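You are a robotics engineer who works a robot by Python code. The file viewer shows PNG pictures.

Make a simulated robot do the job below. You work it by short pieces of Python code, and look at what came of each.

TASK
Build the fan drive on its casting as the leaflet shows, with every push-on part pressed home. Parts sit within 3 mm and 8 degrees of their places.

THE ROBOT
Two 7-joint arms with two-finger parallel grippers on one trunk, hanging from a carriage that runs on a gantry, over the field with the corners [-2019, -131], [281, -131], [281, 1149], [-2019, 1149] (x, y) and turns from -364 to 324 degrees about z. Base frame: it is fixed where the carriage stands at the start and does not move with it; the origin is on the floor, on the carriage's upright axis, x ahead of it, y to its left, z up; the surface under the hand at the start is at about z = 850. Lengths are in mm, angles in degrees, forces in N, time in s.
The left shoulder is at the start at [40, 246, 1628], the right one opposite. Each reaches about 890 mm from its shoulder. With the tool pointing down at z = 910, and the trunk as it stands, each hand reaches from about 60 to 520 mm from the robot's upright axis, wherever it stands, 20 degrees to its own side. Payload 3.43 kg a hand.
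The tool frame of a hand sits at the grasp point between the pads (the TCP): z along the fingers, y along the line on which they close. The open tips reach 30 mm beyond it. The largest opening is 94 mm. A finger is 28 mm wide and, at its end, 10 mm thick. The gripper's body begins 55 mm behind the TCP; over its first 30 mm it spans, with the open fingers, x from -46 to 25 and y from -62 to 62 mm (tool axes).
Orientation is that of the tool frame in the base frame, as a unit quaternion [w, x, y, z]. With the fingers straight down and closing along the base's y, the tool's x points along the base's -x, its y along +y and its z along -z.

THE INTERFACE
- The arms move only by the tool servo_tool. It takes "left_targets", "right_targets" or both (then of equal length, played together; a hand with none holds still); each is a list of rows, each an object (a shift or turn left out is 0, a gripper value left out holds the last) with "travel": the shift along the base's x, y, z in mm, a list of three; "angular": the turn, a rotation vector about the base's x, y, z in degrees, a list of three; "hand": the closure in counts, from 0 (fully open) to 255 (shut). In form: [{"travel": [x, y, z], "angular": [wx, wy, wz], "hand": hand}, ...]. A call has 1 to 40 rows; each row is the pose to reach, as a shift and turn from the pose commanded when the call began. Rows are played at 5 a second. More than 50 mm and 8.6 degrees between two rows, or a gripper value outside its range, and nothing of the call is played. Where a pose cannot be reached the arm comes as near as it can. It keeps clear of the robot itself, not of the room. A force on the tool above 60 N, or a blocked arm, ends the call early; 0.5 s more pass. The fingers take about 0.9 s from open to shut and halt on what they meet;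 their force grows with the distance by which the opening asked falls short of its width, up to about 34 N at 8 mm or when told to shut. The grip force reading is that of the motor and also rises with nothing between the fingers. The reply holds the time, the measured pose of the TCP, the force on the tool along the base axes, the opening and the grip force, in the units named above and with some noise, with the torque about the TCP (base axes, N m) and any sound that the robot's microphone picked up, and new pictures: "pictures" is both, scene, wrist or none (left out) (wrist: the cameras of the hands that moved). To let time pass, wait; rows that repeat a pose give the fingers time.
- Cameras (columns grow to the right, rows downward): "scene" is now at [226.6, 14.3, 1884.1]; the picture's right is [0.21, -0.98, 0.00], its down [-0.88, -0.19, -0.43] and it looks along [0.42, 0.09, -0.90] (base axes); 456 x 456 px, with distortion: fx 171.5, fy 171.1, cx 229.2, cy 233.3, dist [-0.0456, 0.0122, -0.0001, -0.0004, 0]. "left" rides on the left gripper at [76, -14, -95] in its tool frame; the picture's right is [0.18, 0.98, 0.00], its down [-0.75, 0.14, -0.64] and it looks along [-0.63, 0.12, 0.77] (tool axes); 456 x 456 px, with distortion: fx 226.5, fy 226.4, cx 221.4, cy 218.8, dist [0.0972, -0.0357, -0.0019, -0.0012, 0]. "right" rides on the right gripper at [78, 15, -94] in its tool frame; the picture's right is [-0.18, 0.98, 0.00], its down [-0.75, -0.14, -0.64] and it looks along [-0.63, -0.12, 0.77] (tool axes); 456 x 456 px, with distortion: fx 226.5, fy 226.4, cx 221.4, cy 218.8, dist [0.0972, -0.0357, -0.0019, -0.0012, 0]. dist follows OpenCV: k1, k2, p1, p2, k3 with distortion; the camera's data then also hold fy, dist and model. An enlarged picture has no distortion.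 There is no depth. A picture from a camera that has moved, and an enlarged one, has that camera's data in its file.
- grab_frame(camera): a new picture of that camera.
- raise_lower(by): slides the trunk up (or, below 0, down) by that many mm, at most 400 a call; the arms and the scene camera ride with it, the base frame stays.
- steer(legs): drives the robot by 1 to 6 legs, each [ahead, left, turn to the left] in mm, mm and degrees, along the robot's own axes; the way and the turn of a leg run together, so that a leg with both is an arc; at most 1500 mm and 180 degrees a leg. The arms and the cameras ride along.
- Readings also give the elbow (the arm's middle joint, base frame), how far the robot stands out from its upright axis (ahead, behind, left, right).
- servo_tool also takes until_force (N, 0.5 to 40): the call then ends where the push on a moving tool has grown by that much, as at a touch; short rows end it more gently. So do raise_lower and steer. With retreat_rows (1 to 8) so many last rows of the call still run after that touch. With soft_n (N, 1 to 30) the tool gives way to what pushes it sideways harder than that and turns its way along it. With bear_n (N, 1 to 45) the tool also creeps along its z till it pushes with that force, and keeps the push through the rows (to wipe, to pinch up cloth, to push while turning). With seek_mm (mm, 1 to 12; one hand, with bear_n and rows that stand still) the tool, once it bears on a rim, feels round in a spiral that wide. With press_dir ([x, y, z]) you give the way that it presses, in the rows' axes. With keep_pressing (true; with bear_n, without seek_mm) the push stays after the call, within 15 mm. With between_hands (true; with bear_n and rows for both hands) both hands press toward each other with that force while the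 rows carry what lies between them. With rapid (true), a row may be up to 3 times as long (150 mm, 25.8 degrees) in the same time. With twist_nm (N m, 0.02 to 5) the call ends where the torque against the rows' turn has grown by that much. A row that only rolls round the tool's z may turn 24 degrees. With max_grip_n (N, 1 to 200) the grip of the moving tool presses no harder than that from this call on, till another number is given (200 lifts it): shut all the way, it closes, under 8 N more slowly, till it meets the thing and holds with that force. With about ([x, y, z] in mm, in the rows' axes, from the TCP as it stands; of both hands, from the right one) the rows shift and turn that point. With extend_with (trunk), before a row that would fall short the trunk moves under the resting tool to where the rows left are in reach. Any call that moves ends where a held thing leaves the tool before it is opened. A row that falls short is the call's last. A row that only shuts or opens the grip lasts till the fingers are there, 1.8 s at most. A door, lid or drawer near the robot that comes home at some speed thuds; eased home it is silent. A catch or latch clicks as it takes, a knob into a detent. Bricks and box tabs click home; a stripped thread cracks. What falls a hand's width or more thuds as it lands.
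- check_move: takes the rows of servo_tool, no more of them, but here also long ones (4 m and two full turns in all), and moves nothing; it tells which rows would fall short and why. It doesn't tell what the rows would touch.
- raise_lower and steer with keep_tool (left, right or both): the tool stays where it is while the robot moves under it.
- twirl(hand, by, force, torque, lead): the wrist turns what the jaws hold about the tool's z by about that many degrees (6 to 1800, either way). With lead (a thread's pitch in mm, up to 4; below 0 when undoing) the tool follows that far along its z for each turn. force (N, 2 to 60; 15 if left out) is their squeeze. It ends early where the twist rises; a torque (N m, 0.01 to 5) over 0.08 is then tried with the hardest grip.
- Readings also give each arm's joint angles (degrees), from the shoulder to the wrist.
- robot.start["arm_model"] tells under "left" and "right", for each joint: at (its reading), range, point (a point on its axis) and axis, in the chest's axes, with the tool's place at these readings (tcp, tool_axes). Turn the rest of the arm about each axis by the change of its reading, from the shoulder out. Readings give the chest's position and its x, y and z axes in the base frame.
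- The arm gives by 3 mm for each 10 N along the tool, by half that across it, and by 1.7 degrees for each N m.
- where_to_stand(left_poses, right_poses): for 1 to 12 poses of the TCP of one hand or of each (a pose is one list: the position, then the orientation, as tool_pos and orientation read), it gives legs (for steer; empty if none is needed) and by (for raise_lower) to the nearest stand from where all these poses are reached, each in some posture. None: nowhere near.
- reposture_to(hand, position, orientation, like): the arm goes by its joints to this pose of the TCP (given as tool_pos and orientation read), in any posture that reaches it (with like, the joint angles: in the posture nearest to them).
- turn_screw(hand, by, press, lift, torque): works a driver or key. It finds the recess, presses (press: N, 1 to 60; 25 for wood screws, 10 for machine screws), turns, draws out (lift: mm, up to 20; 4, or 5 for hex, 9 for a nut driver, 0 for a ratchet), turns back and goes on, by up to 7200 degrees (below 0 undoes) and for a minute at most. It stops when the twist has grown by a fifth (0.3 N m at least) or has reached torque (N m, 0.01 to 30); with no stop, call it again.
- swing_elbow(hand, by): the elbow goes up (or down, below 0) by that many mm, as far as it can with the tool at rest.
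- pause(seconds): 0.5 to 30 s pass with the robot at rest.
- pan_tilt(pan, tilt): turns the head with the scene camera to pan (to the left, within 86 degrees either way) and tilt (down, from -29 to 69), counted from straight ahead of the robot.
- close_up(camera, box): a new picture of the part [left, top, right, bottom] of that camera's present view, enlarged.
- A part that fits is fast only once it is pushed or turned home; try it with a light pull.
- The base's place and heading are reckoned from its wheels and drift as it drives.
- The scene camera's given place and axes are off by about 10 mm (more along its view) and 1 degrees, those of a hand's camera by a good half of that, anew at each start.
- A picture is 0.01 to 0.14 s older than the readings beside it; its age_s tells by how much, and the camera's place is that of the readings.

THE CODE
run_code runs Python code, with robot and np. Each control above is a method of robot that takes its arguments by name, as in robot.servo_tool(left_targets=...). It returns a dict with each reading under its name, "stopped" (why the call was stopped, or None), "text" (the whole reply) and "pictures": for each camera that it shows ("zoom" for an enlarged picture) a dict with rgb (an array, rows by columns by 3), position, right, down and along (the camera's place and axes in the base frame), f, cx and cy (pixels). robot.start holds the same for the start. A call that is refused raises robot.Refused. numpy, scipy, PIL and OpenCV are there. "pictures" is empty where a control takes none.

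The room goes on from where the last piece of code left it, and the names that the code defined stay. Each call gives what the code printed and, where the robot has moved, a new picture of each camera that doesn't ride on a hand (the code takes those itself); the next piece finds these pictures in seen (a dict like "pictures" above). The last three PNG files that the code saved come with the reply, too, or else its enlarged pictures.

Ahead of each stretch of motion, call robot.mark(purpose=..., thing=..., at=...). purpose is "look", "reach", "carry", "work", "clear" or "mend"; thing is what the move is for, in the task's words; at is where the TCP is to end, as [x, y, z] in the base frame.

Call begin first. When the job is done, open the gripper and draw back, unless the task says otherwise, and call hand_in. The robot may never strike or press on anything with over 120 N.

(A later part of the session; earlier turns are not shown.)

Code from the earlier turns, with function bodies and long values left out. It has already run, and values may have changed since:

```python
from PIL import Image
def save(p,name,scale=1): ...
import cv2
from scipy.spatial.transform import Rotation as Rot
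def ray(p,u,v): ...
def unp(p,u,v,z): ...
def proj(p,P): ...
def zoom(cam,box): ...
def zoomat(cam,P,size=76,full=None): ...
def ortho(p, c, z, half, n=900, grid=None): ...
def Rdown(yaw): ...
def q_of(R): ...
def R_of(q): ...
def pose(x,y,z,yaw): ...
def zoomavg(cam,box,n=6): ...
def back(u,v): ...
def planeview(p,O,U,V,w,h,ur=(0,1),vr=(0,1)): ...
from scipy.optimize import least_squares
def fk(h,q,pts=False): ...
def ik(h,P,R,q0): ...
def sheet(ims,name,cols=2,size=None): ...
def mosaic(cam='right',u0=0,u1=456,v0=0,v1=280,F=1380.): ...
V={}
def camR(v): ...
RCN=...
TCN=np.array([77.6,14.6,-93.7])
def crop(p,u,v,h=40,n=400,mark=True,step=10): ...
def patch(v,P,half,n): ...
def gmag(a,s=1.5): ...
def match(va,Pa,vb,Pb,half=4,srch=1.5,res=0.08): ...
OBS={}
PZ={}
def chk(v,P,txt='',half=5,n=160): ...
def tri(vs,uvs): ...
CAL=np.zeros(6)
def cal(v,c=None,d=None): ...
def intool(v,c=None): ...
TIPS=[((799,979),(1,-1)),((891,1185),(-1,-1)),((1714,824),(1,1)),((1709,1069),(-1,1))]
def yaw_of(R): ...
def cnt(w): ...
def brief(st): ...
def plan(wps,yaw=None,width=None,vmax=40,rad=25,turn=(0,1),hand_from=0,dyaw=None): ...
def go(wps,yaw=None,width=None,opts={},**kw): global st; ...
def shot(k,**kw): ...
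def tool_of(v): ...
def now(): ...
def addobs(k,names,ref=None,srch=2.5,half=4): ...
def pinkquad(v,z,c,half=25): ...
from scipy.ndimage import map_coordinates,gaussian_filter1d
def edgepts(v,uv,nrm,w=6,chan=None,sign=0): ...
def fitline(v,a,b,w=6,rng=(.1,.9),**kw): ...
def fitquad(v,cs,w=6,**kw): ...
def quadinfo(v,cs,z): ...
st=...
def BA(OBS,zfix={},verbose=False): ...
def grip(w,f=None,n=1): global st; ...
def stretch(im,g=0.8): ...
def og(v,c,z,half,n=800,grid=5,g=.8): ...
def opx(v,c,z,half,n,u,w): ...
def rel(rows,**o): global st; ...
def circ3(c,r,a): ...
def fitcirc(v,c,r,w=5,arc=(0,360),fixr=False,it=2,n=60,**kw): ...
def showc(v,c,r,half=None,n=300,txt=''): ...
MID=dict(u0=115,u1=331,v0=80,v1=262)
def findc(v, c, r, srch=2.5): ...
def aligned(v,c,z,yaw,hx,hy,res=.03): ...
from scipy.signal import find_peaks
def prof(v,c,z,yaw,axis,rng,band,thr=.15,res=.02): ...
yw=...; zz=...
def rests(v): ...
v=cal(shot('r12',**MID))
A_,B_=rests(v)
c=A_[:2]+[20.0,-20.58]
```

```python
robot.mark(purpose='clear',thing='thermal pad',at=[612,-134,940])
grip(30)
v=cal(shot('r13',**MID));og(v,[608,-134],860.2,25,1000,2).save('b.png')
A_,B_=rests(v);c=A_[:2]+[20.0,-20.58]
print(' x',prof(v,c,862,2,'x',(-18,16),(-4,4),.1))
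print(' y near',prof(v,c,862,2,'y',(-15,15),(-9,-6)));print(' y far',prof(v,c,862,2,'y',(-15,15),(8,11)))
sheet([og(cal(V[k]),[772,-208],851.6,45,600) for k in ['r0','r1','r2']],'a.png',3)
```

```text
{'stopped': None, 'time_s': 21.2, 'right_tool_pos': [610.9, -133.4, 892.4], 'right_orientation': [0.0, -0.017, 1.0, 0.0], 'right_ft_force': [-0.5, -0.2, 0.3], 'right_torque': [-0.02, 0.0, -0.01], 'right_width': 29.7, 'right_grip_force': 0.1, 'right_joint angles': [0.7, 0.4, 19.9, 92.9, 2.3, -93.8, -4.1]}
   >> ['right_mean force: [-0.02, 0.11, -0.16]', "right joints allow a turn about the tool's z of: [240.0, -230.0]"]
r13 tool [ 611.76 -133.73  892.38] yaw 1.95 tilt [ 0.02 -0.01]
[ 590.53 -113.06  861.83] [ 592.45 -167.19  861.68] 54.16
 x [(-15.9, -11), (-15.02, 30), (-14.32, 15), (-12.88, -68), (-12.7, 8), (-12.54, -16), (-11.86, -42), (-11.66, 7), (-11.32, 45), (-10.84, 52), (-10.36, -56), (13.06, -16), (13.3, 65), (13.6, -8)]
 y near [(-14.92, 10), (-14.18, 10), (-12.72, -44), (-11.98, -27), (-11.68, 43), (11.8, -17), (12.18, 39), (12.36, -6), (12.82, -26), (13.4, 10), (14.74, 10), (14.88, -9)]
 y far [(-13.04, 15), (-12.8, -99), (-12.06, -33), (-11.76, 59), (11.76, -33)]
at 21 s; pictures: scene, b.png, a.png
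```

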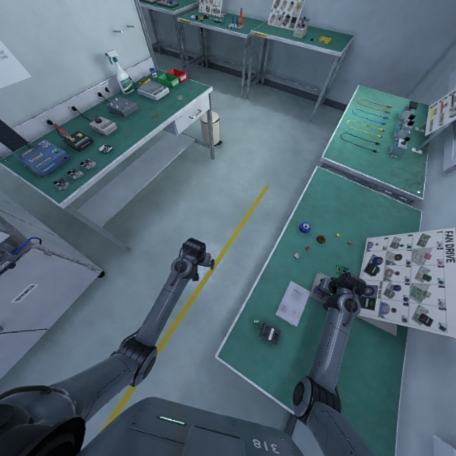

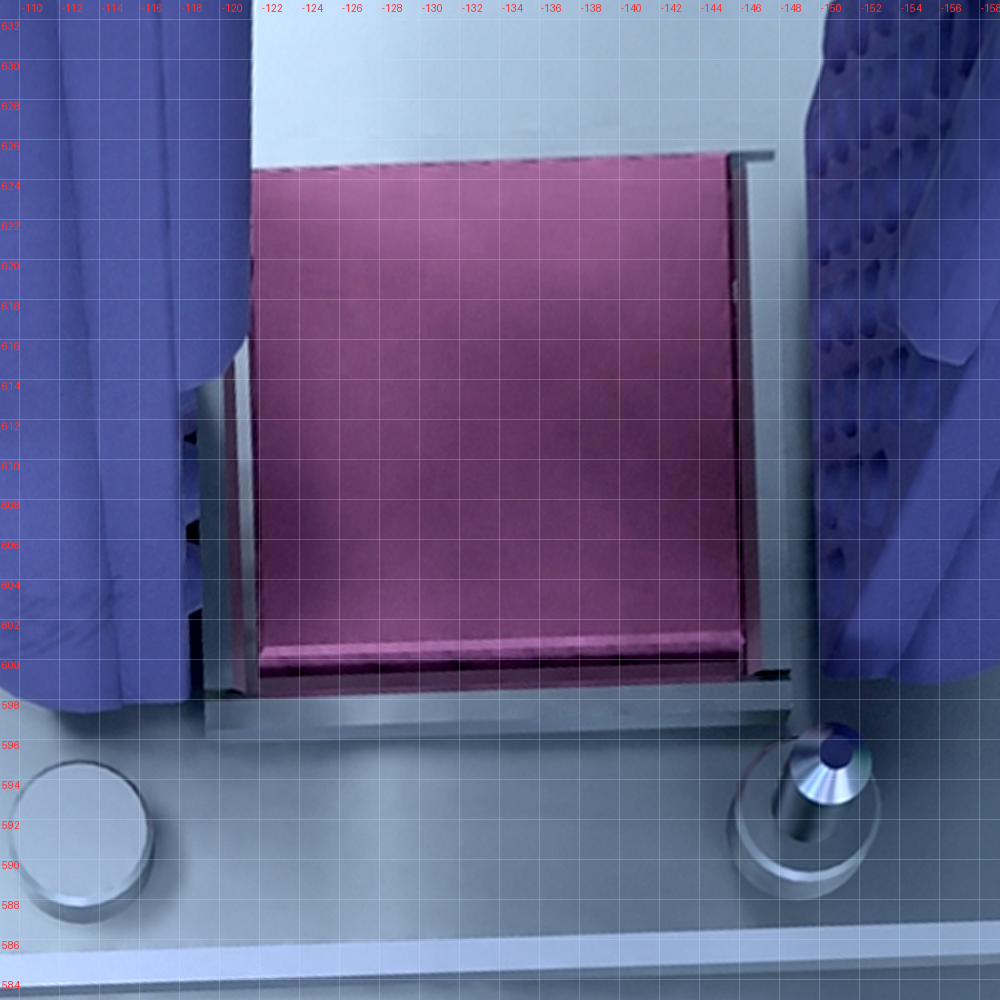

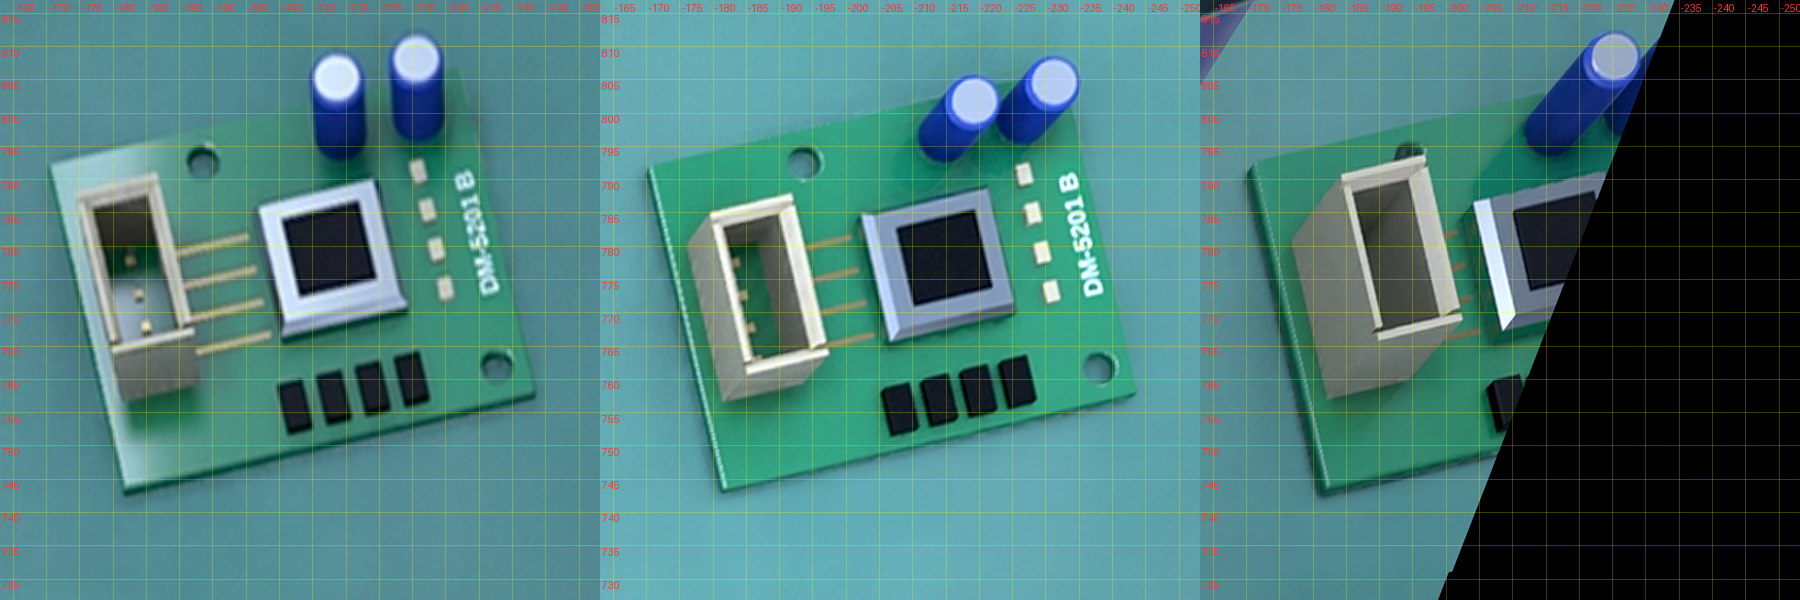

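```python
robot.mark(purpose='reach',thing='circuit board',at=[774.6,-206.5,880.3])
go([[612,-133.7,942],[774.6,-206.5,942],[774.6,-206.5,892]],-77,68,turn=(.1,.85),hand_from=.2,rad=22)
v=cal(shot('r14'));save(v,'a.png',.5);og(v,[774,-207],851.6,45,1000).save('b.png')
```

```text
{'stopped': None, 'time_s': 24.7, 'right_tool_pos': [773.7, -206.1, 890.0], 'right_orientation': [-0.001, 0.621, 0.784, 0.002], 'right_ft_force': [0.3, 0.1, 0.3], 'right_torque': [-0.01, 0.01, 0.02], 'right_width': 67.5, 'right_grip_force': 0.0, 'right_joint angles': [34.1, 11.8, 25.1, 45.3, 26.6, -79.7, 43.4]}
   >> ["right joints allow a turn about the tool's z of: [180.0, -320.0]"]
r14 tool [ 774.48 -206.39  890.88] yaw -76.77 tilt [0.03 0.22]
at 25 s; pictures: scene, a.png, b.png
```

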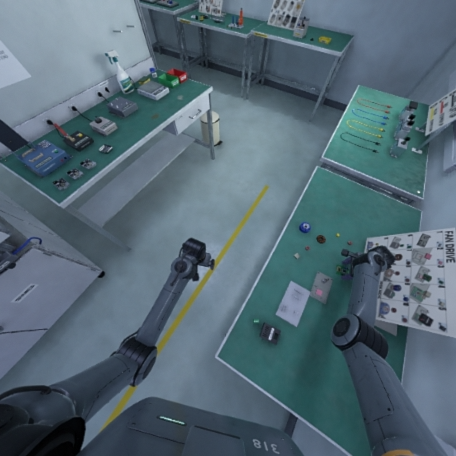

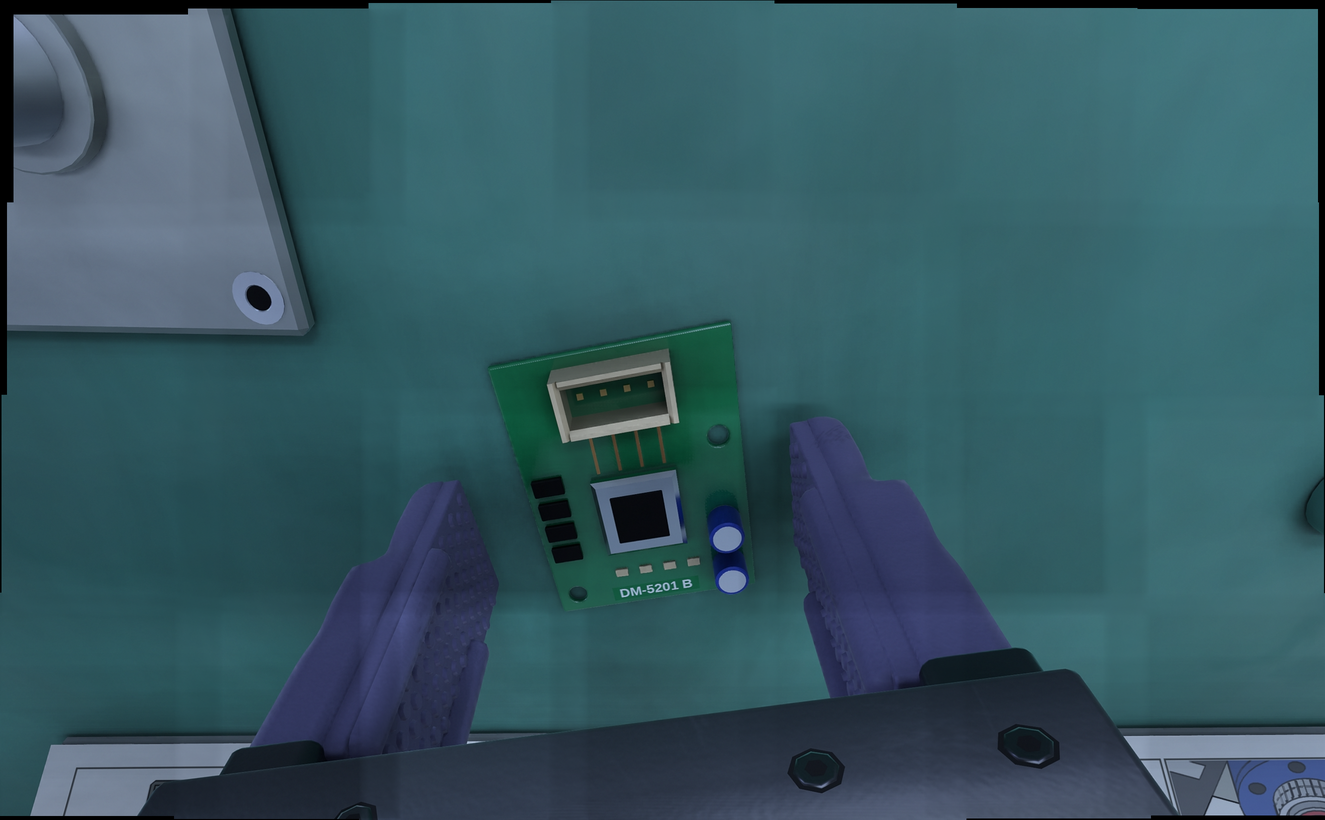

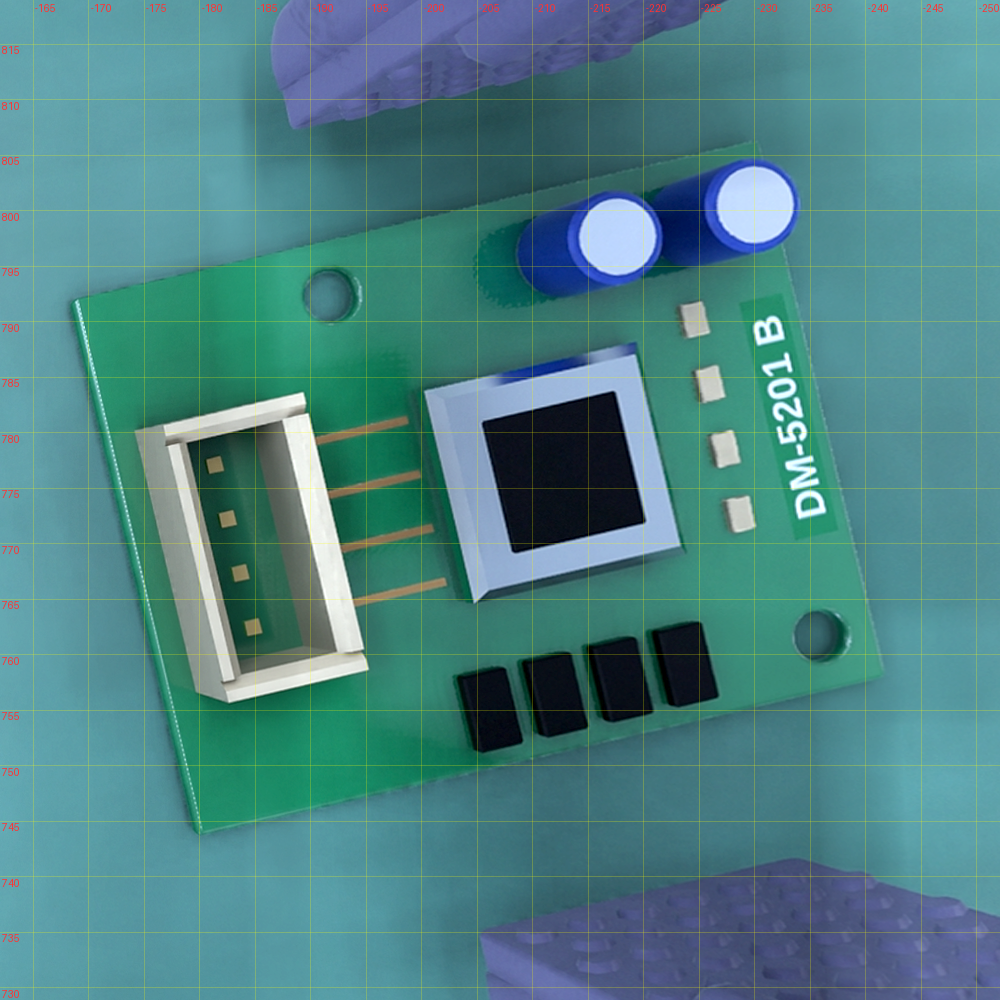

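```python
ims=[]
for n,c0,r,ks in [('bh1',[761.7,-237,851.6],2.55,['r0','r1','r14']),('bh2',[792.5,-193,851.6],2.55,['r0','r1','r14']),('holeR',PZ['holeR'],2.1,['r0','r1','r14']),('holeL',PZ['holeL'],2.1,['r1','r2'])]:
    OBS[n]={}
    for k in ks:
        v=cal(V[k]);c,rr,e=fitcirc(v,findc(v,np.array(c0,float),r,2),r,w=2);OBS[n][k]=proj(v,c)[0];PZ[n]=c;ims.append(showc(v,c,rr,n=200,txt=n+k));print(n,k,c,round(rr,2))
for k in ['r7','r8','r9','r10','r11','r12','r13']:
    v=cal(V[k])
    for n in ['restA','restB']: OBS[n][k]=proj(v,fitcirc(v,findc(v,PZ[n],3.5),3.5,w=2)[0])[0]
for n,P in [('txt',[781.5,-234.5,851.6]),('trace',[772.5,-199.5,851.6])]:
    PZ[n]=np.array(P);OBS[n]={'r1':proj(cal(V['r1']),P)[0]}
    ims+=[i.resize((200,200)) for i in addobs('r14',[n])+addobs('r0',[n],srch=1)]
sheet(ims,'a.png',7)
import inspect
def BA(OBS,zfix={},verbose=False):
    names=[n for n in OBS if len(OBS[n])>1];ks=sorted({k for n in names for k in OBS[n]})
    x0=np.r_[CAL,np.concatenate([V[k].get('d',np.zeros(6)) for k in ks]),np.concatenate([PZ[n] for n in names])]
    sig=np.array([[2,2,.55,.08,.08,.3] if k=='r0' else [.55,.55,.55,.05,.05,.05] for k in ks])
    TP={k:tool_of(V[k]) for k in ks};II={k:[i for i,n in enumerate(names) if k in OBS[n]] for k in ks};UV={k:np.array([OBS[names[i]][k] for i in II[k]]) for k in ks}
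    def f(x):
        c=x[:6];D=x[6:6+6*len(ks)].reshape(-1,6);X=x[6+6*len(ks):].reshape(-1,3);r=[]
        Rc=Rot.from_rotvec(c[3:],degrees=True).as_matrix()@RCN;RD=Rot.from_rotvec(D[:,3:],degrees=True).as_matrix()
        for k,d,Rd in zip(ks,D,RD):
            R=Rd@TP[k][1];Q=(X[II[k]]-(TP[k][0]+d[:3]+R@(TCN+c[:3])))@(R@Rc)
            r.append((Q[:,:2]/Q[:,2:]*1380+[V[k]['cx'],V[k]['cy']]-UV[k]).ravel()/.8)
        t=intool(V['r1'],c);T=np.array([unp(t,*uv,30)[:2] for uv,_ in TIPS])
        r.append([T[:,0].mean()/1.5,T[:,1].mean()/.3,(T[0,1]+T[2,1]-T[1,1]-T[3,1])/.3,(T[0,0]-T[2,0])/.3])
        for n,(z,s) in zfix.items(): r.append([(X[names.index(n)][2]-z)/s])
        return np.concatenate(r+[c/[5,5,7,.6,.6,.6],(D/sig).ravel()])
    s=least_squares(f,x0,loss='soft_l1',f_scale=1.5,max_nfev=40);x=s.x
    sd=np.sqrt(np.diag(np.linalg.inv(s.jac.T@s.jac)))
    CAL[:]=x[:6];print('CAL',CAL,'sd',sd[:6],'rms',np.sqrt(np.mean(s.fun**2)).round(2))
    for i,k in enumerate(ks): V[k]['d']=x[6+6*i:12+6*i];print(k,V[k]['d'],cal(V[k])['P'])
    for i,n in enumerate(names):
        PZ[n]=x[6+6*len(ks)+3*i:][:3]
        if verbose: print(n,PZ[n],{k:round(float(np.linalg.norm(proj(cal(V[k]),PZ[n])[0]-uv)),1) for k,uv in OBS[n].items()})
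    print('tips',[unp(intool(V['r1']),*uv,30)[:2] for uv,_ in TIPS])
OBS['sh3'].pop('r3')
ZF={'txt':(851.6,.3),'bh2':(851.6,.3)}
BA(OBS,ZF,True)
```

```text
bh1 r0 [ 761.86 -237.6   851.6 ] 2.41
bh1 r1 [ 761.71 -237.88  851.6 ] 2.38
bh1 r14 [ 761.74 -235.9   851.6 ] 2.36
bh2 r0 [ 792.43 -193.37  851.6 ] 2.5
bh2 r1 [ 792.56 -193.56  851.6 ] 2.45
bh2 r14 [ 792.39 -191.71  851.6 ] 2.56
holeR r0 [ 703.55 -169.11  856.59] 2.06
holeR r1 [ 703.54 -169.09  856.59] 2.08
holeR r14 [ 704.01 -167.45  856.59] 2.15
holeL r1 [ 701.19 -104.98  856.84] 2.09
holeL r2 [ 701.12 -105.05  856.84] 2.12
txt [-0.32  2.16  0.  ] 0.89
txt [0.32 0.64 0.  ] 0.94
trace [-0.16  2.16  0.  ] 0.77
trace [0.08 0.48 0.  ] 0.8
CAL [-3.7   0.96 -9.41 -0.14 -0.15 -0.38] sd [0.48 0.41 0.75 0.09 0.11 0.11] rms 0.38
r0 [ 0.08  1.48 -0.16  0.01  0.03 -0.  ] [ 474.8  -256.19 1143.55]
r1 [-0.04  0.04  0.09 -0.    0.    0.  ] [ 625.95    7.74 1143.08]
r10 [ 0.26 -0.06  0.19 -0.   -0.    0.  ] [ 609.96 -133.31  937.91]
r11 [ 0.33 -0.24  0.19  0.   -0.   -0.01] [ 610.06 -133.77  890.19]
r12 [-0.72 -0.07  0.12 -0.    0.    0.01] [ 612.29 -133.78  891.34]
r13 [ 0.38  0.03 -0.19 -0.   -0.    0.01] [ 612.15 -133.69  892.19]
r14 [-0.03 -0.05  0.11 -0.   -0.   -0.  ] [ 774.45 -206.44  890.98]
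r2 [-0.4   0.17  0.12  0.01 -0.01 -0.  ] [626.7    7.74 943.34]
r3 [ 0.16  0.51 -0.51  0.   -0.01  0.02] [677.58  87.34 904.96]
r4 [-0.45 -0.54 -0.28  0.    0.   -0.02] [588.1  101.03 889.11]
r5 [ 0.26 -0.    0.68 -0.01  0.   -0.  ] [586.52  99.86 880.85]
r7 [-0.57  0.39 -0.36  0.    0.   -0.  ] [ 612.36 -131.57  897.18]
r8 [ 0.24 -0.51  0.07  0.   -0.   -0.01] [ 612.15 -134.28  891.03]
r9 [ 0.33  0.19  0.02  0.   -0.   -0.01] [ 610.82 -133.89  890.47]
holeR [ 703.88 -168.4   856.17] {'r0': 0.1, 'r1': 0.2, 'r14': 0.1}
holeL [ 701.43 -104.3   856.52] {'r1': 0.3, 'r2': 0.2}
restA [ 591.64 -113.03  861.76] {'r2': 0.2, 'r1': 0.5, 'r7': 0.0, 'r8': 0.3, 'r9': 0.2, 'r10': 0.1, 'r11': 0.2, 'r12': 0.3, 'r13': 0.2}
restB [ 593.65 -167.15  861.46] {'r0': 0.2, 'r1': 0.1, 'r7': 0.1, 'r8': 0.2, 'r9': 0.2, 'r10': 0.2, 'r11': 0.1, 'r12': 0.3, 'r13': 0.3}
restC [ 633.68 -165.79  861.39] {'r0': 0.0, 'r1': 0.0}
pad1 [679.32  72.71 852.44] {'r1': 0.1, 'r2': 0.1, 'r0': 0.1}
pad2 [662.02  89.35 852.23] {'r1': 0.1, 'r0': 0.1}
pad3 [678.84 106.23 852.24] {'r1': 0.1, 'r0': 0.1}
pad4 [695.35  88.91 852.42] {'r1': 0.2, 'r2': 0.2, 'r0': 0.2}
sh1 [730.22   6.33 858.87] {'r2': 0.1, 'r1': 0.4, 'r3': 0.1}
sh2 [711.03  15.52 858.6 ] {'r2': 0.2, 'r1': 0.4, 'r3': 0.1}
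sh3 [720.13  35.55 857.8 ] {'r2': 0.0, 'r1': 0.5, 'r4': 0.2}
sh4 [739.51  26.01 858.61] {'r2': 0.2, 'r1': 0.4, 'r3': 0.2, 'r4': 0.1}
shaft [ 674.83 -136.82  897.53] {'r2': 0.1, 'r1': 0.2}
b2 [ 792.49 -169.1   850.61] {'r1': 0.9, 'r2': 0.4, 'r0': 0.7}
b3 [ 757.4  -241.58  850.85] {'r1': 0.0, 'r0': 0.1}
rail1 [567.46 -72.16 863.57] {'r2': 0.3, 'r1': 0.6}
rail2 [568.24 -29.18 858.99] {'r2': 0.4, 'r1': 0.9}
brg [793.75 -12.11 857.61] {'r1': 0.0, 'r3': 0.0}
pn0 [590.15  84.37 851.79] {'r3': 0.2, 'r4': 1.1, 'r5': 1.2}
pn1 [570.1   97.61 851.97] {'r3': 0.5, 'r4': 0.2, 'r5': 0.9}
pn2 [583.48 117.64 852.2 ] {'r3': 0.3, 'r4': 0.9, 'r5': 0.8}
pn3 [603.52 104.52 851.85] {'r3': 0.6, 'r4': 0.0, 'r5': 0.8}
bh1 [ 761.89 -236.89  851.38] {'r0': 0.1, 'r1': 0.2, 'r14': 0.1}
bh2 [ 792.58 -192.59  851.5 ] {'r0': 0.5, 'r1': 0.4, 'r14': 0.1}
txt [ 781.37 -233.16  851.68] {'r1': 0.3, 'r14': 0.1, 'r0': 0.3}
trace [ 772.49 -198.26  851.5 ] {'r1': 0.6, 'r14': 0.2, 'r0': 0.1}
tips [array([ 13.67, -47.81]), array([-13.99, -47.94]), array([13.45, 48.02]), array([-15.17,  47.97])]
at 25 s; pictures: a.png
```

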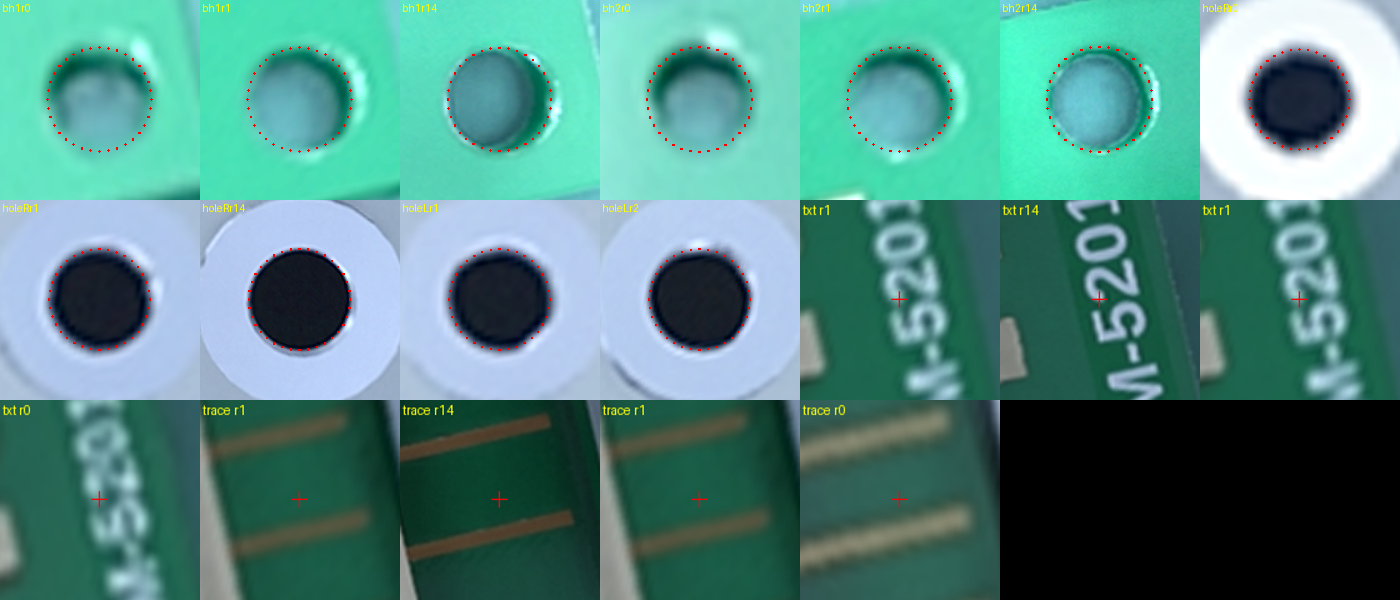

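```python
rel([(.5,.4,-h,None,60) for h in [4,8,9.5,10.5,11.5,12.5,13.5,14.5]],until_force=4)
if st['stopped']:
    rel([(0,0,-.3,None,60),(0,0,-.3,None,0)],max_grip_n=20)
v=cal(shot('r15',**MID));save(v,'a.png',.8)
def holes(v,z,cs):
    return [fitcirc(v,findc(v,np.array([*c[:2],z]),2.5,2),2.5,w=2)[0] for c in cs]
h=holes(v,851.5,[PZ['bh1'],PZ['bh2']]);print(h,np.linalg.norm(h[0]-h[1]),[v['R'].T@(x-v['P']) for x in h])
```

```text
{'stopped': "stopped in row 8 (right hand): the force on the tool changed by as much as was asked; the commanded pose now lies on the row's line, as far along as the tool got", 'time_s': 27.0, 'right_tool_pos': [775.3, -206.5, 880.2], 'right_orientation': [-0.001, 0.621, 0.784, 0.002], 'right_ft_force': [-0.9, -0.2, 2.0], 'right_torque': [0.01, 0.04, -0.01], 'right_width': 59.4, 'right_grip_force': 0.3, 'right_joint angles': [35.2, 12.0, 26.0, 41.6, 25.3, -77.0, 44.1]}
   >> ["right joints allow a turn about the tool's z of: [170.0, -300.0]", "stopped in row 8 (right hand): the force on the tool changed by as much as was asked; the commanded pose now lies on the row's line, as far along as the tool got"]
{'stopped': None, 'time_s': 28.2, 'right_tool_pos': [775.1, -206.6, 880.2], 'right_orientation': [-0.001, 0.621, 0.784, 0.001], 'right_ft_force': [-0.4, -0.1, 0.7], 'right_torque': [0.0, 0.0, -0.01], 'right_width': 49.0, 'right_grip_force': 18.5, 'right_joint angles': [35.2, 12.0, 26.0, 41.6, 25.4, -77.0, 44.1]}
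   >> ["right joints allow a turn about the tool's z of: [170.0, -300.0]"]
r15 tool [ 775.18 -206.37  880.58] yaw -76.83 tilt [0.05 0.1 ]
[array([ 761.74, -236.91,  851.5 ]), array([ 792.56, -192.59,  851.5 ])] 53.98796171715986 [array([-26.72, -20.08,  29.02]), array([ 9.41, 20.03, 29.12])]
at 28 s; pictures: scene, a.png
```

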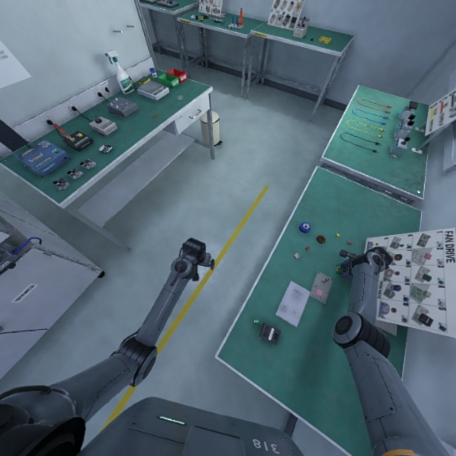

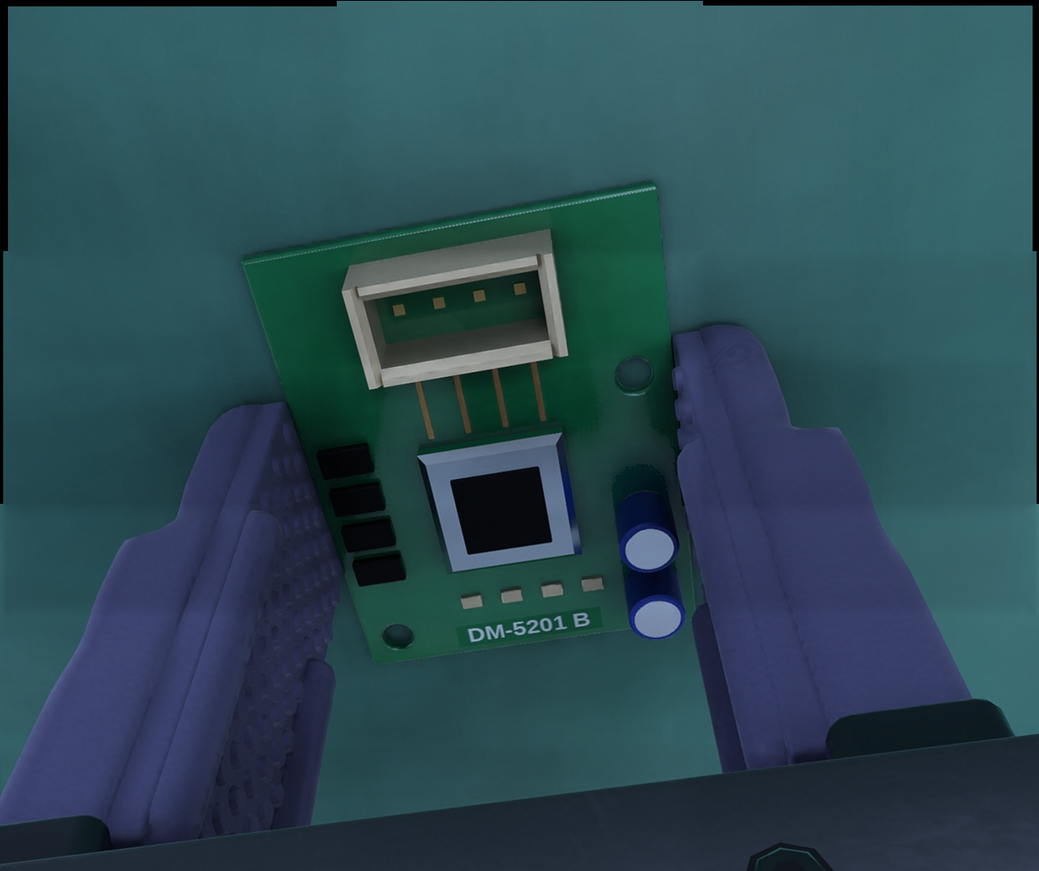

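```python
HT=[v['R'].T@(x-v['P']) for x in h]
robot.mark(purpose='carry',thing='circuit board',at=[612.5,-139,892.5])
go([[775.2,-206.4,944],[612.5,-139,944],[612.5,-139,905]],92.1,turn=(.06,.92),rad=22,dyaw=169)
v=cal(shot('r16'));save(v,'a.png',.5);og(v,[640,-145],856.2,75,1000).save('b.png')
```

```text
{'stopped': None, 'time_s': 33.7, 'right_tool_pos': [611.1, -139.1, 903.6], 'right_orientation': [0.0, 0.719, -0.695, -0.001], 'right_ft_force': [-0.4, -0.9, 0.2], 'right_torque': [-0.03, 0.01, -0.02], 'right_width': 49.0, 'right_grip_force': 18.9, 'right_joint angles': [5.1, -2.3, 33.2, 91.7, -43.9, -96.7, -61.3]}
   >> ["right joints allow a turn about the tool's z of: [320.0, -140.0]"]
r16 tool [ 611.51 -139.19  903.94] yaw 92.00 tilt [-0.1   0.15]
at 34 s; pictures: scene, a.png, b.png
```

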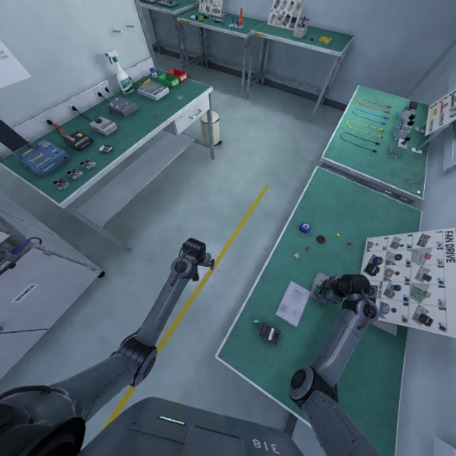

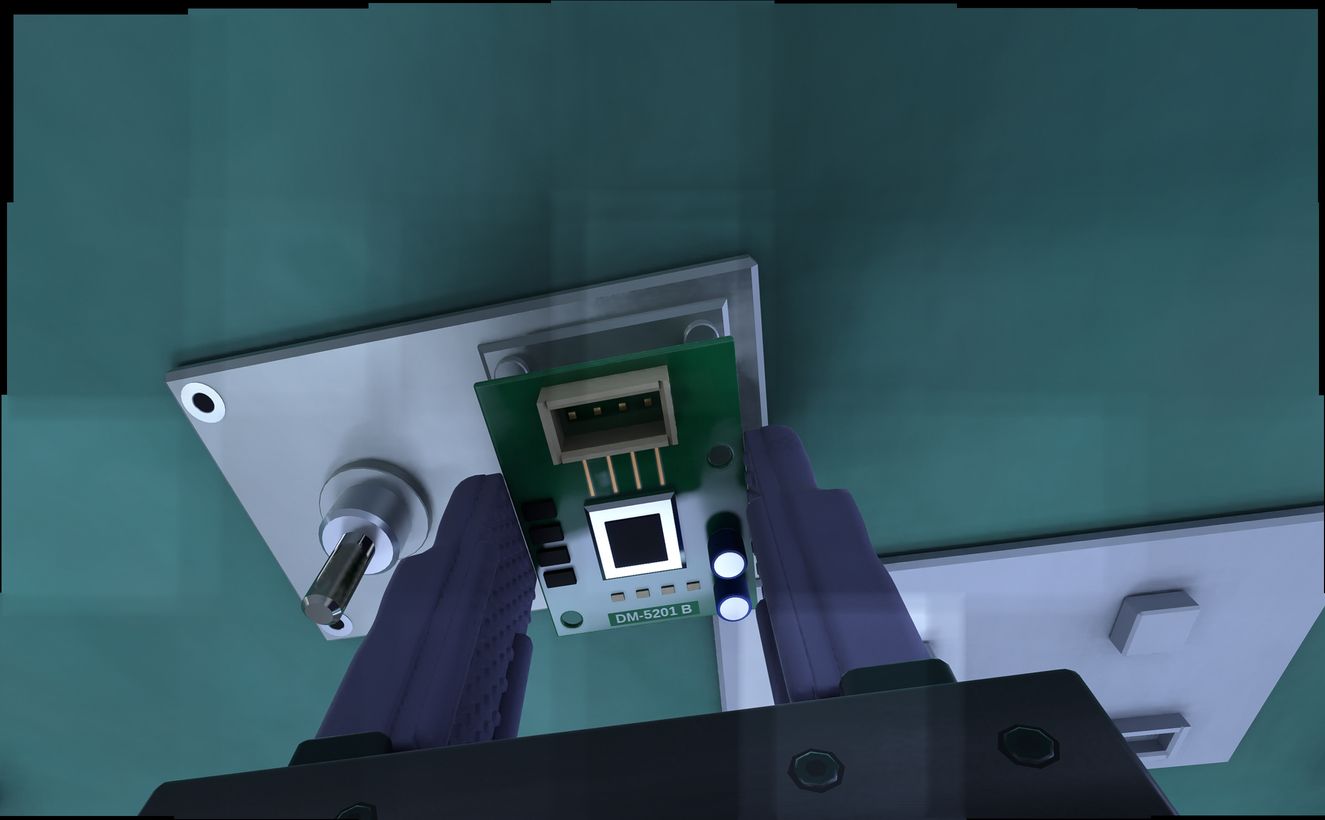

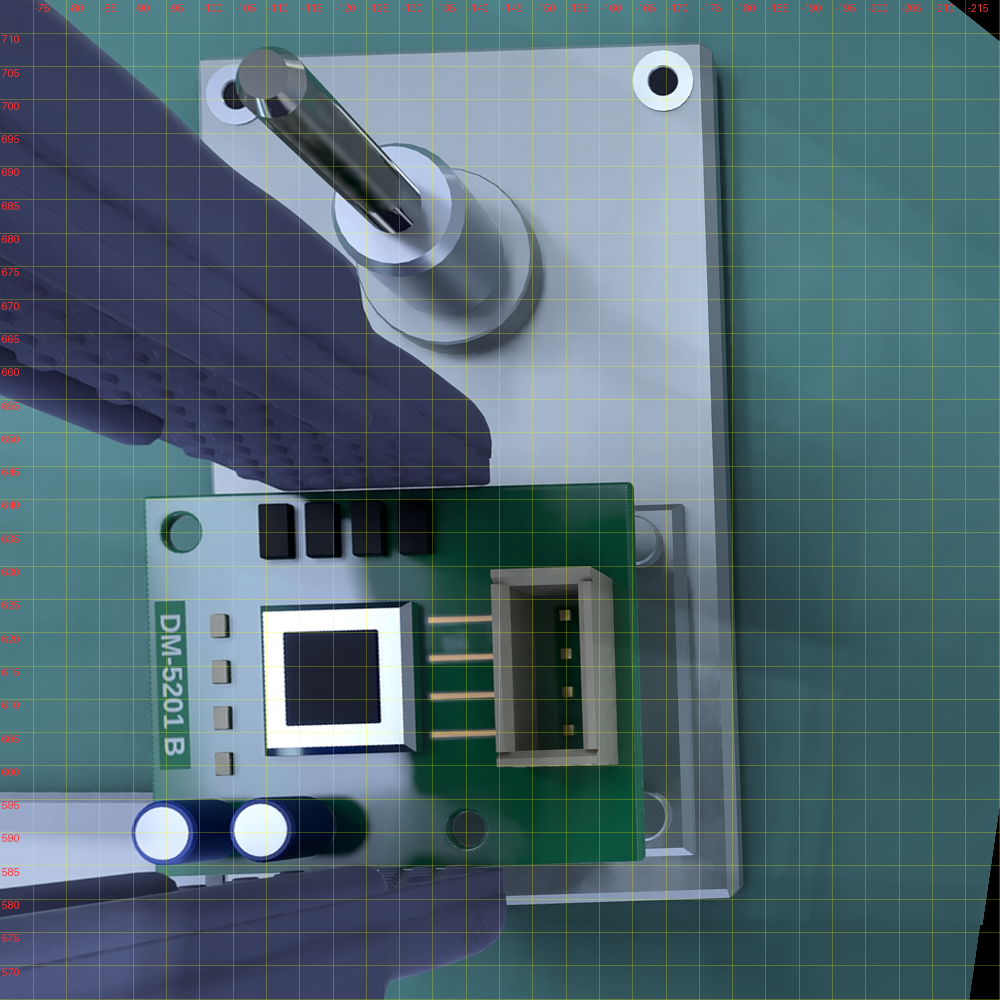

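```python
ims=[]
PZ['shaft']=np.array([675.5,-137.3,897.5]);OBS['shaft']={}
for k in ['r1','r2','r10','r16']:
    v=cal(V[k]);c,rr,e=fitcirc(v,findc(v,PZ['shaft'],2.7,1.5),2.7,w=2);OBS['shaft'][k]=proj(v,c)[0];ims.append(showc(v,c,rr,n=250,txt=k));print(k,c,rr)
OBS['pin2']={}
for k in ['r7','r9','r10','r13']:
    v=cal(V[k]);c,rr,e=fitcirc(v,findc(v,np.array([593,-149.1,868.5]),.8,1),.8,w=2);OBS['pin2'][k]=proj(v,c)[0];PZ['pin2']=c;ims.append(showc(v,c,rr,n=250,txt=k));print(k,c,rr)
v=cal(V['r16'])
for n,r,arc in [('holeR',2.1,(0,360)),('holeL',2.1,(30,200)),('restB',3.5,(-160,-20)),('restC',3.5,(-170,-10))]:
    c,rr,e=fitcirc(v,findc(v,PZ[n],r,1.5),r,w=2,arc=arc,fixr=True);OBS[n]['r16']=proj(v,c)[0];ims.append(showc(v,c,rr,n=250,txt=n));print(n,c-PZ[n])
sheet(ims,'a.png',4)
def reg(k,obs,sig=(1.,1.,1.,.05,.05,.1)):
    V[k].pop('d',None);X=np.array([PZ[n] for n in obs]);U=np.array(list(obs.values()))
    s=least_squares(lambda d:np.r_[(proj(cal(V[k],None,d),X)-U).ravel()/1.,d/np.array(sig)],np.zeros(6),loss='soft_l1')
    V[k]['d']=s.x;v=cal(V[k]);print('reg',k,s.x,'res',np.linalg.norm(s.fun[:-6].reshape(-1,2),axis=1),'tool',v['P'],'yaw %.2f'%yaw_of(v['R']));return v
print(tri([cal(V[k]) for k in ['r1','r2','r10']],[OBS['shaft'][k] for k in ['r1','r2','r10']]))
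v=reg('r16',{n:OBS[n]['r16'] for n in ['holeR','holeL','restB','restC']})
print(tri([cal(V[k]) for k in OBS['shaft']],list(OBS['shaft'].values())))
h=holes(v,v['P'][2]-29.07,[v['P']+v['R']@t for t in HT]);print(h,np.linalg.norm(h[0]-h[1]),[v['R'].T@(x-v['P']) for x in h])
```

```text
r1 [ 676.21 -137.7   897.5 ] 2.950840413274023
r2 [ 676.13 -137.86  897.5 ] 2.714724530047953
r10 [ 676.19 -137.32  897.5 ] 2.717876849619184
r16 [ 675.1  -138.06  897.5 ] 2.716298434036552
r7 [ 592.86 -149.01  868.5 ] 0.7877491791390382
r9 [ 592.86 -148.93  868.5 ] 0.7878590198071244
r10 [ 591.38 -148.38  868.5 ] 0.7627416078186382
r13 [ 592.84 -148.9   868.5 ] 0.7942921907832758
holeR [-0.99 -1.2   0.  ]
holeL [-0.88 -1.34  0.  ]
restB [-0.9  -0.63  0.  ]
restC [-1.48 -1.8   0.  ]
(array([ 675.89, -137.43,  897.92]), [array([ 0.4, -0.7]), array([0.8, 0.7]), array([-1. ,  0.7])])
reg r16 [0.86 0.84 0.17 0.01 0.   0.2 ] res [0.74 0.34 2.21 8.85] tool [ 612.37 -138.34  904.1 ] yaw 92.20
(array([ 675.75, -137.33,  898.08]), [array([ 0.5, -1. ]), array([0.3, 0.7]), array([-0.4,  0.7]), array([-1. , -0.3])])
[array([ 631.42, -110.68,  875.03]), array([ 592.39, -148.23,  875.03])] 54.15850338274183 [array([-26.83, -20.14,  29.11]), array([ 9.19, 20.31, 29.08])]
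at 34 s; pictures: a.png
```

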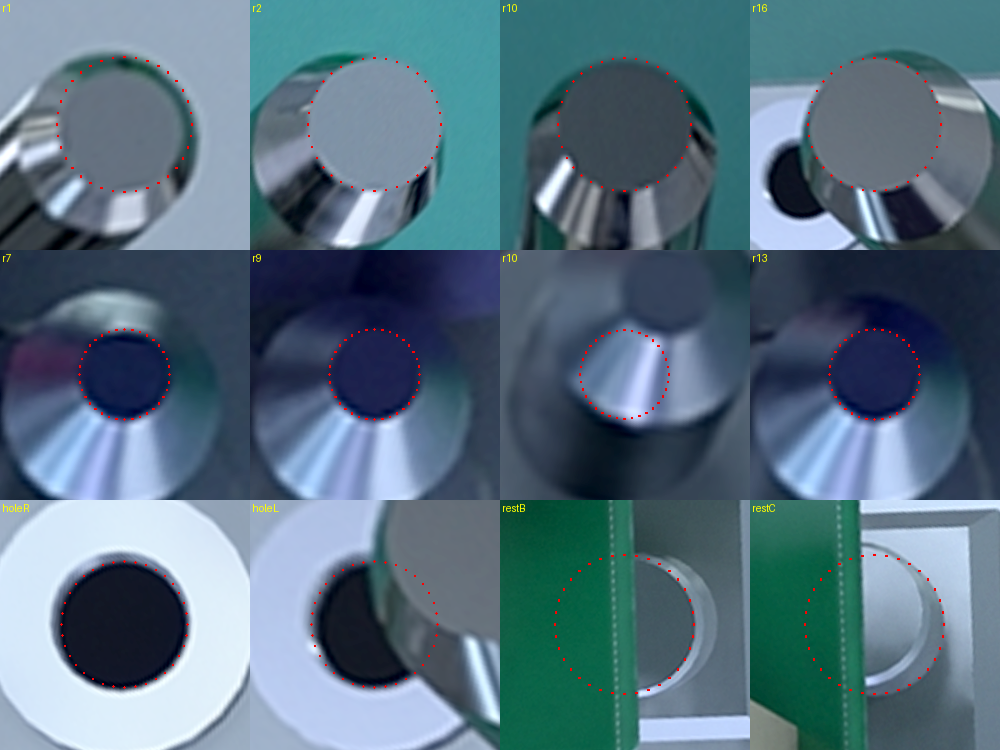

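```python
OBS['restC'].pop('r16');OBS['restB'].pop('r16');OBS.pop('pin2');PZ['shaft']=np.array([675.75,-137.33,898.05])
rel([(.35,-.8,-h) for h in [1.5,4,6.5,9,10.5,11.5,12.5,13.5,14.5,15.5]],until_force=6)
v=cal(shot('r17',u0=50,u1=336,v0=70,v1=262));save(v,'a.png',.8)
```

```text
{'stopped': "stopped in row 9 (right hand): the force on the tool changed by as much as was asked; the commanded pose now lies on the row's line, as far along as the tool got", 'time_s': 36.0, 'right_tool_pos': [613.3, -138.7, 892.2], 'right_orientation': [0.0, 0.719, -0.695, -0.001], 'right_ft_force': [0.1, -0.8, 0.4], 'right_torque': [-0.01, 0.02, -0.02], 'right_width': 49.0, 'right_grip_force': 19.1, 'right_joint angles': [4.5, -0.7, 31.8, 89.5, -43.3, -94.2, -60.3]}
   >> ["right joints allow a turn about the tool's z of: [330.0, -140.0]", "stopped in row 9 (right hand): the force on the tool changed by as much as was asked; the commanded pose now lies on the row's line, as far along as the tool got"]
r17 tool [ 613.19 -139.06  891.94] yaw 91.96 tilt [-0.05  0.14]
at 36 s; pictures: scene, a.png
```

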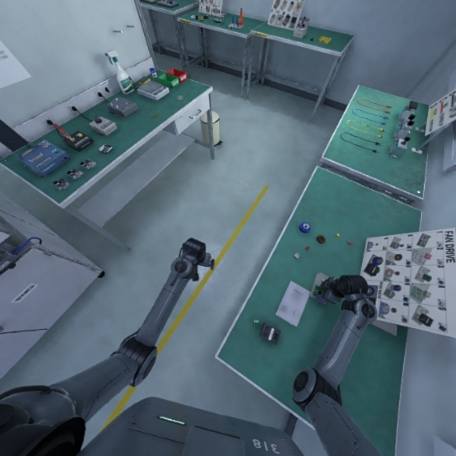

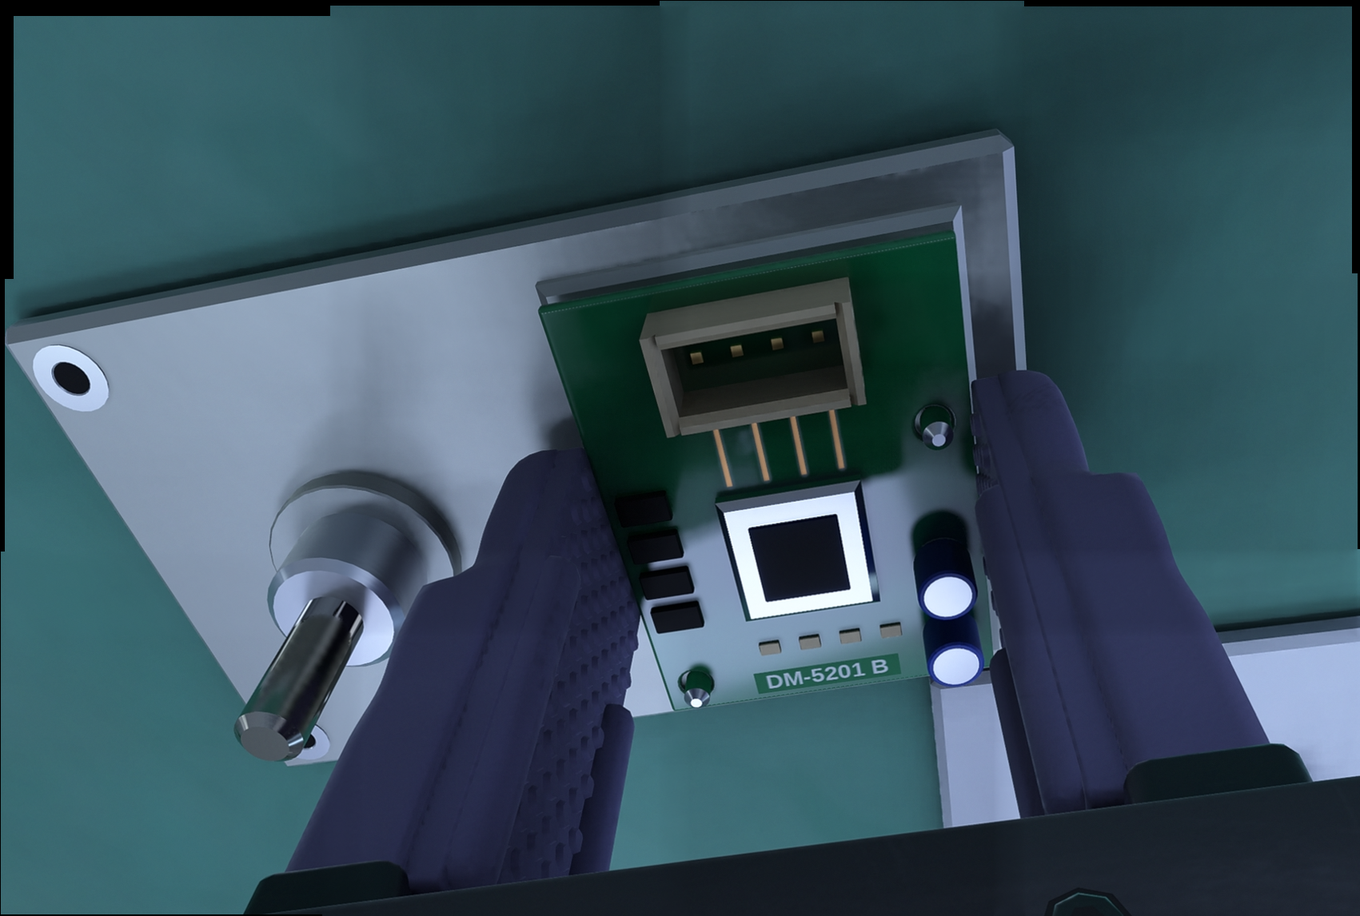

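```python
robot.mark(purpose='work',thing='circuit board',at=[612.7,-139,892])
rel([(0,0,0)]*2,bear_n=20)
WIDE=dict(u0=50,u1=336,v0=70,v1=262)
v=cal(shot('r18',**WIDE));save(v,'a.png',.8)
h=holes(v,v['P'][2]-29.07,[v['P']+v['R']@t for t in HT]);print([v['R'].T@(x-v['P']) for x in h])
```

```text
{'stopped': None, 'time_s': 36.8, 'right_tool_pos': [612.0, -138.9, 889.0], 'right_orientation': [0.001, 0.719, -0.695, -0.002], 'right_ft_force': [-5.7, 1.5, 16.5], 'right_torque': [0.02, 0.23, 0.0], 'right_width': 49.2, 'right_grip_force': 19.2, 'right_joint angles': [4.7, -0.4, 31.5, 88.8, -43.2, -94.0, -60.2]}
   >> ['right_mean force: [-4.72, 1.55, 13.64]', "right joints allow a turn about the tool's z of: [330.0, -150.0]"]
r18 tool [ 612.58 -139.54  889.02] yaw 91.96 tilt [-0.27  0.18]
[array([-29.29, -20.67,  29.07]), array([ 8.36, 20.54, 29.14])]
at 37 s; pictures: scene, a.png
```

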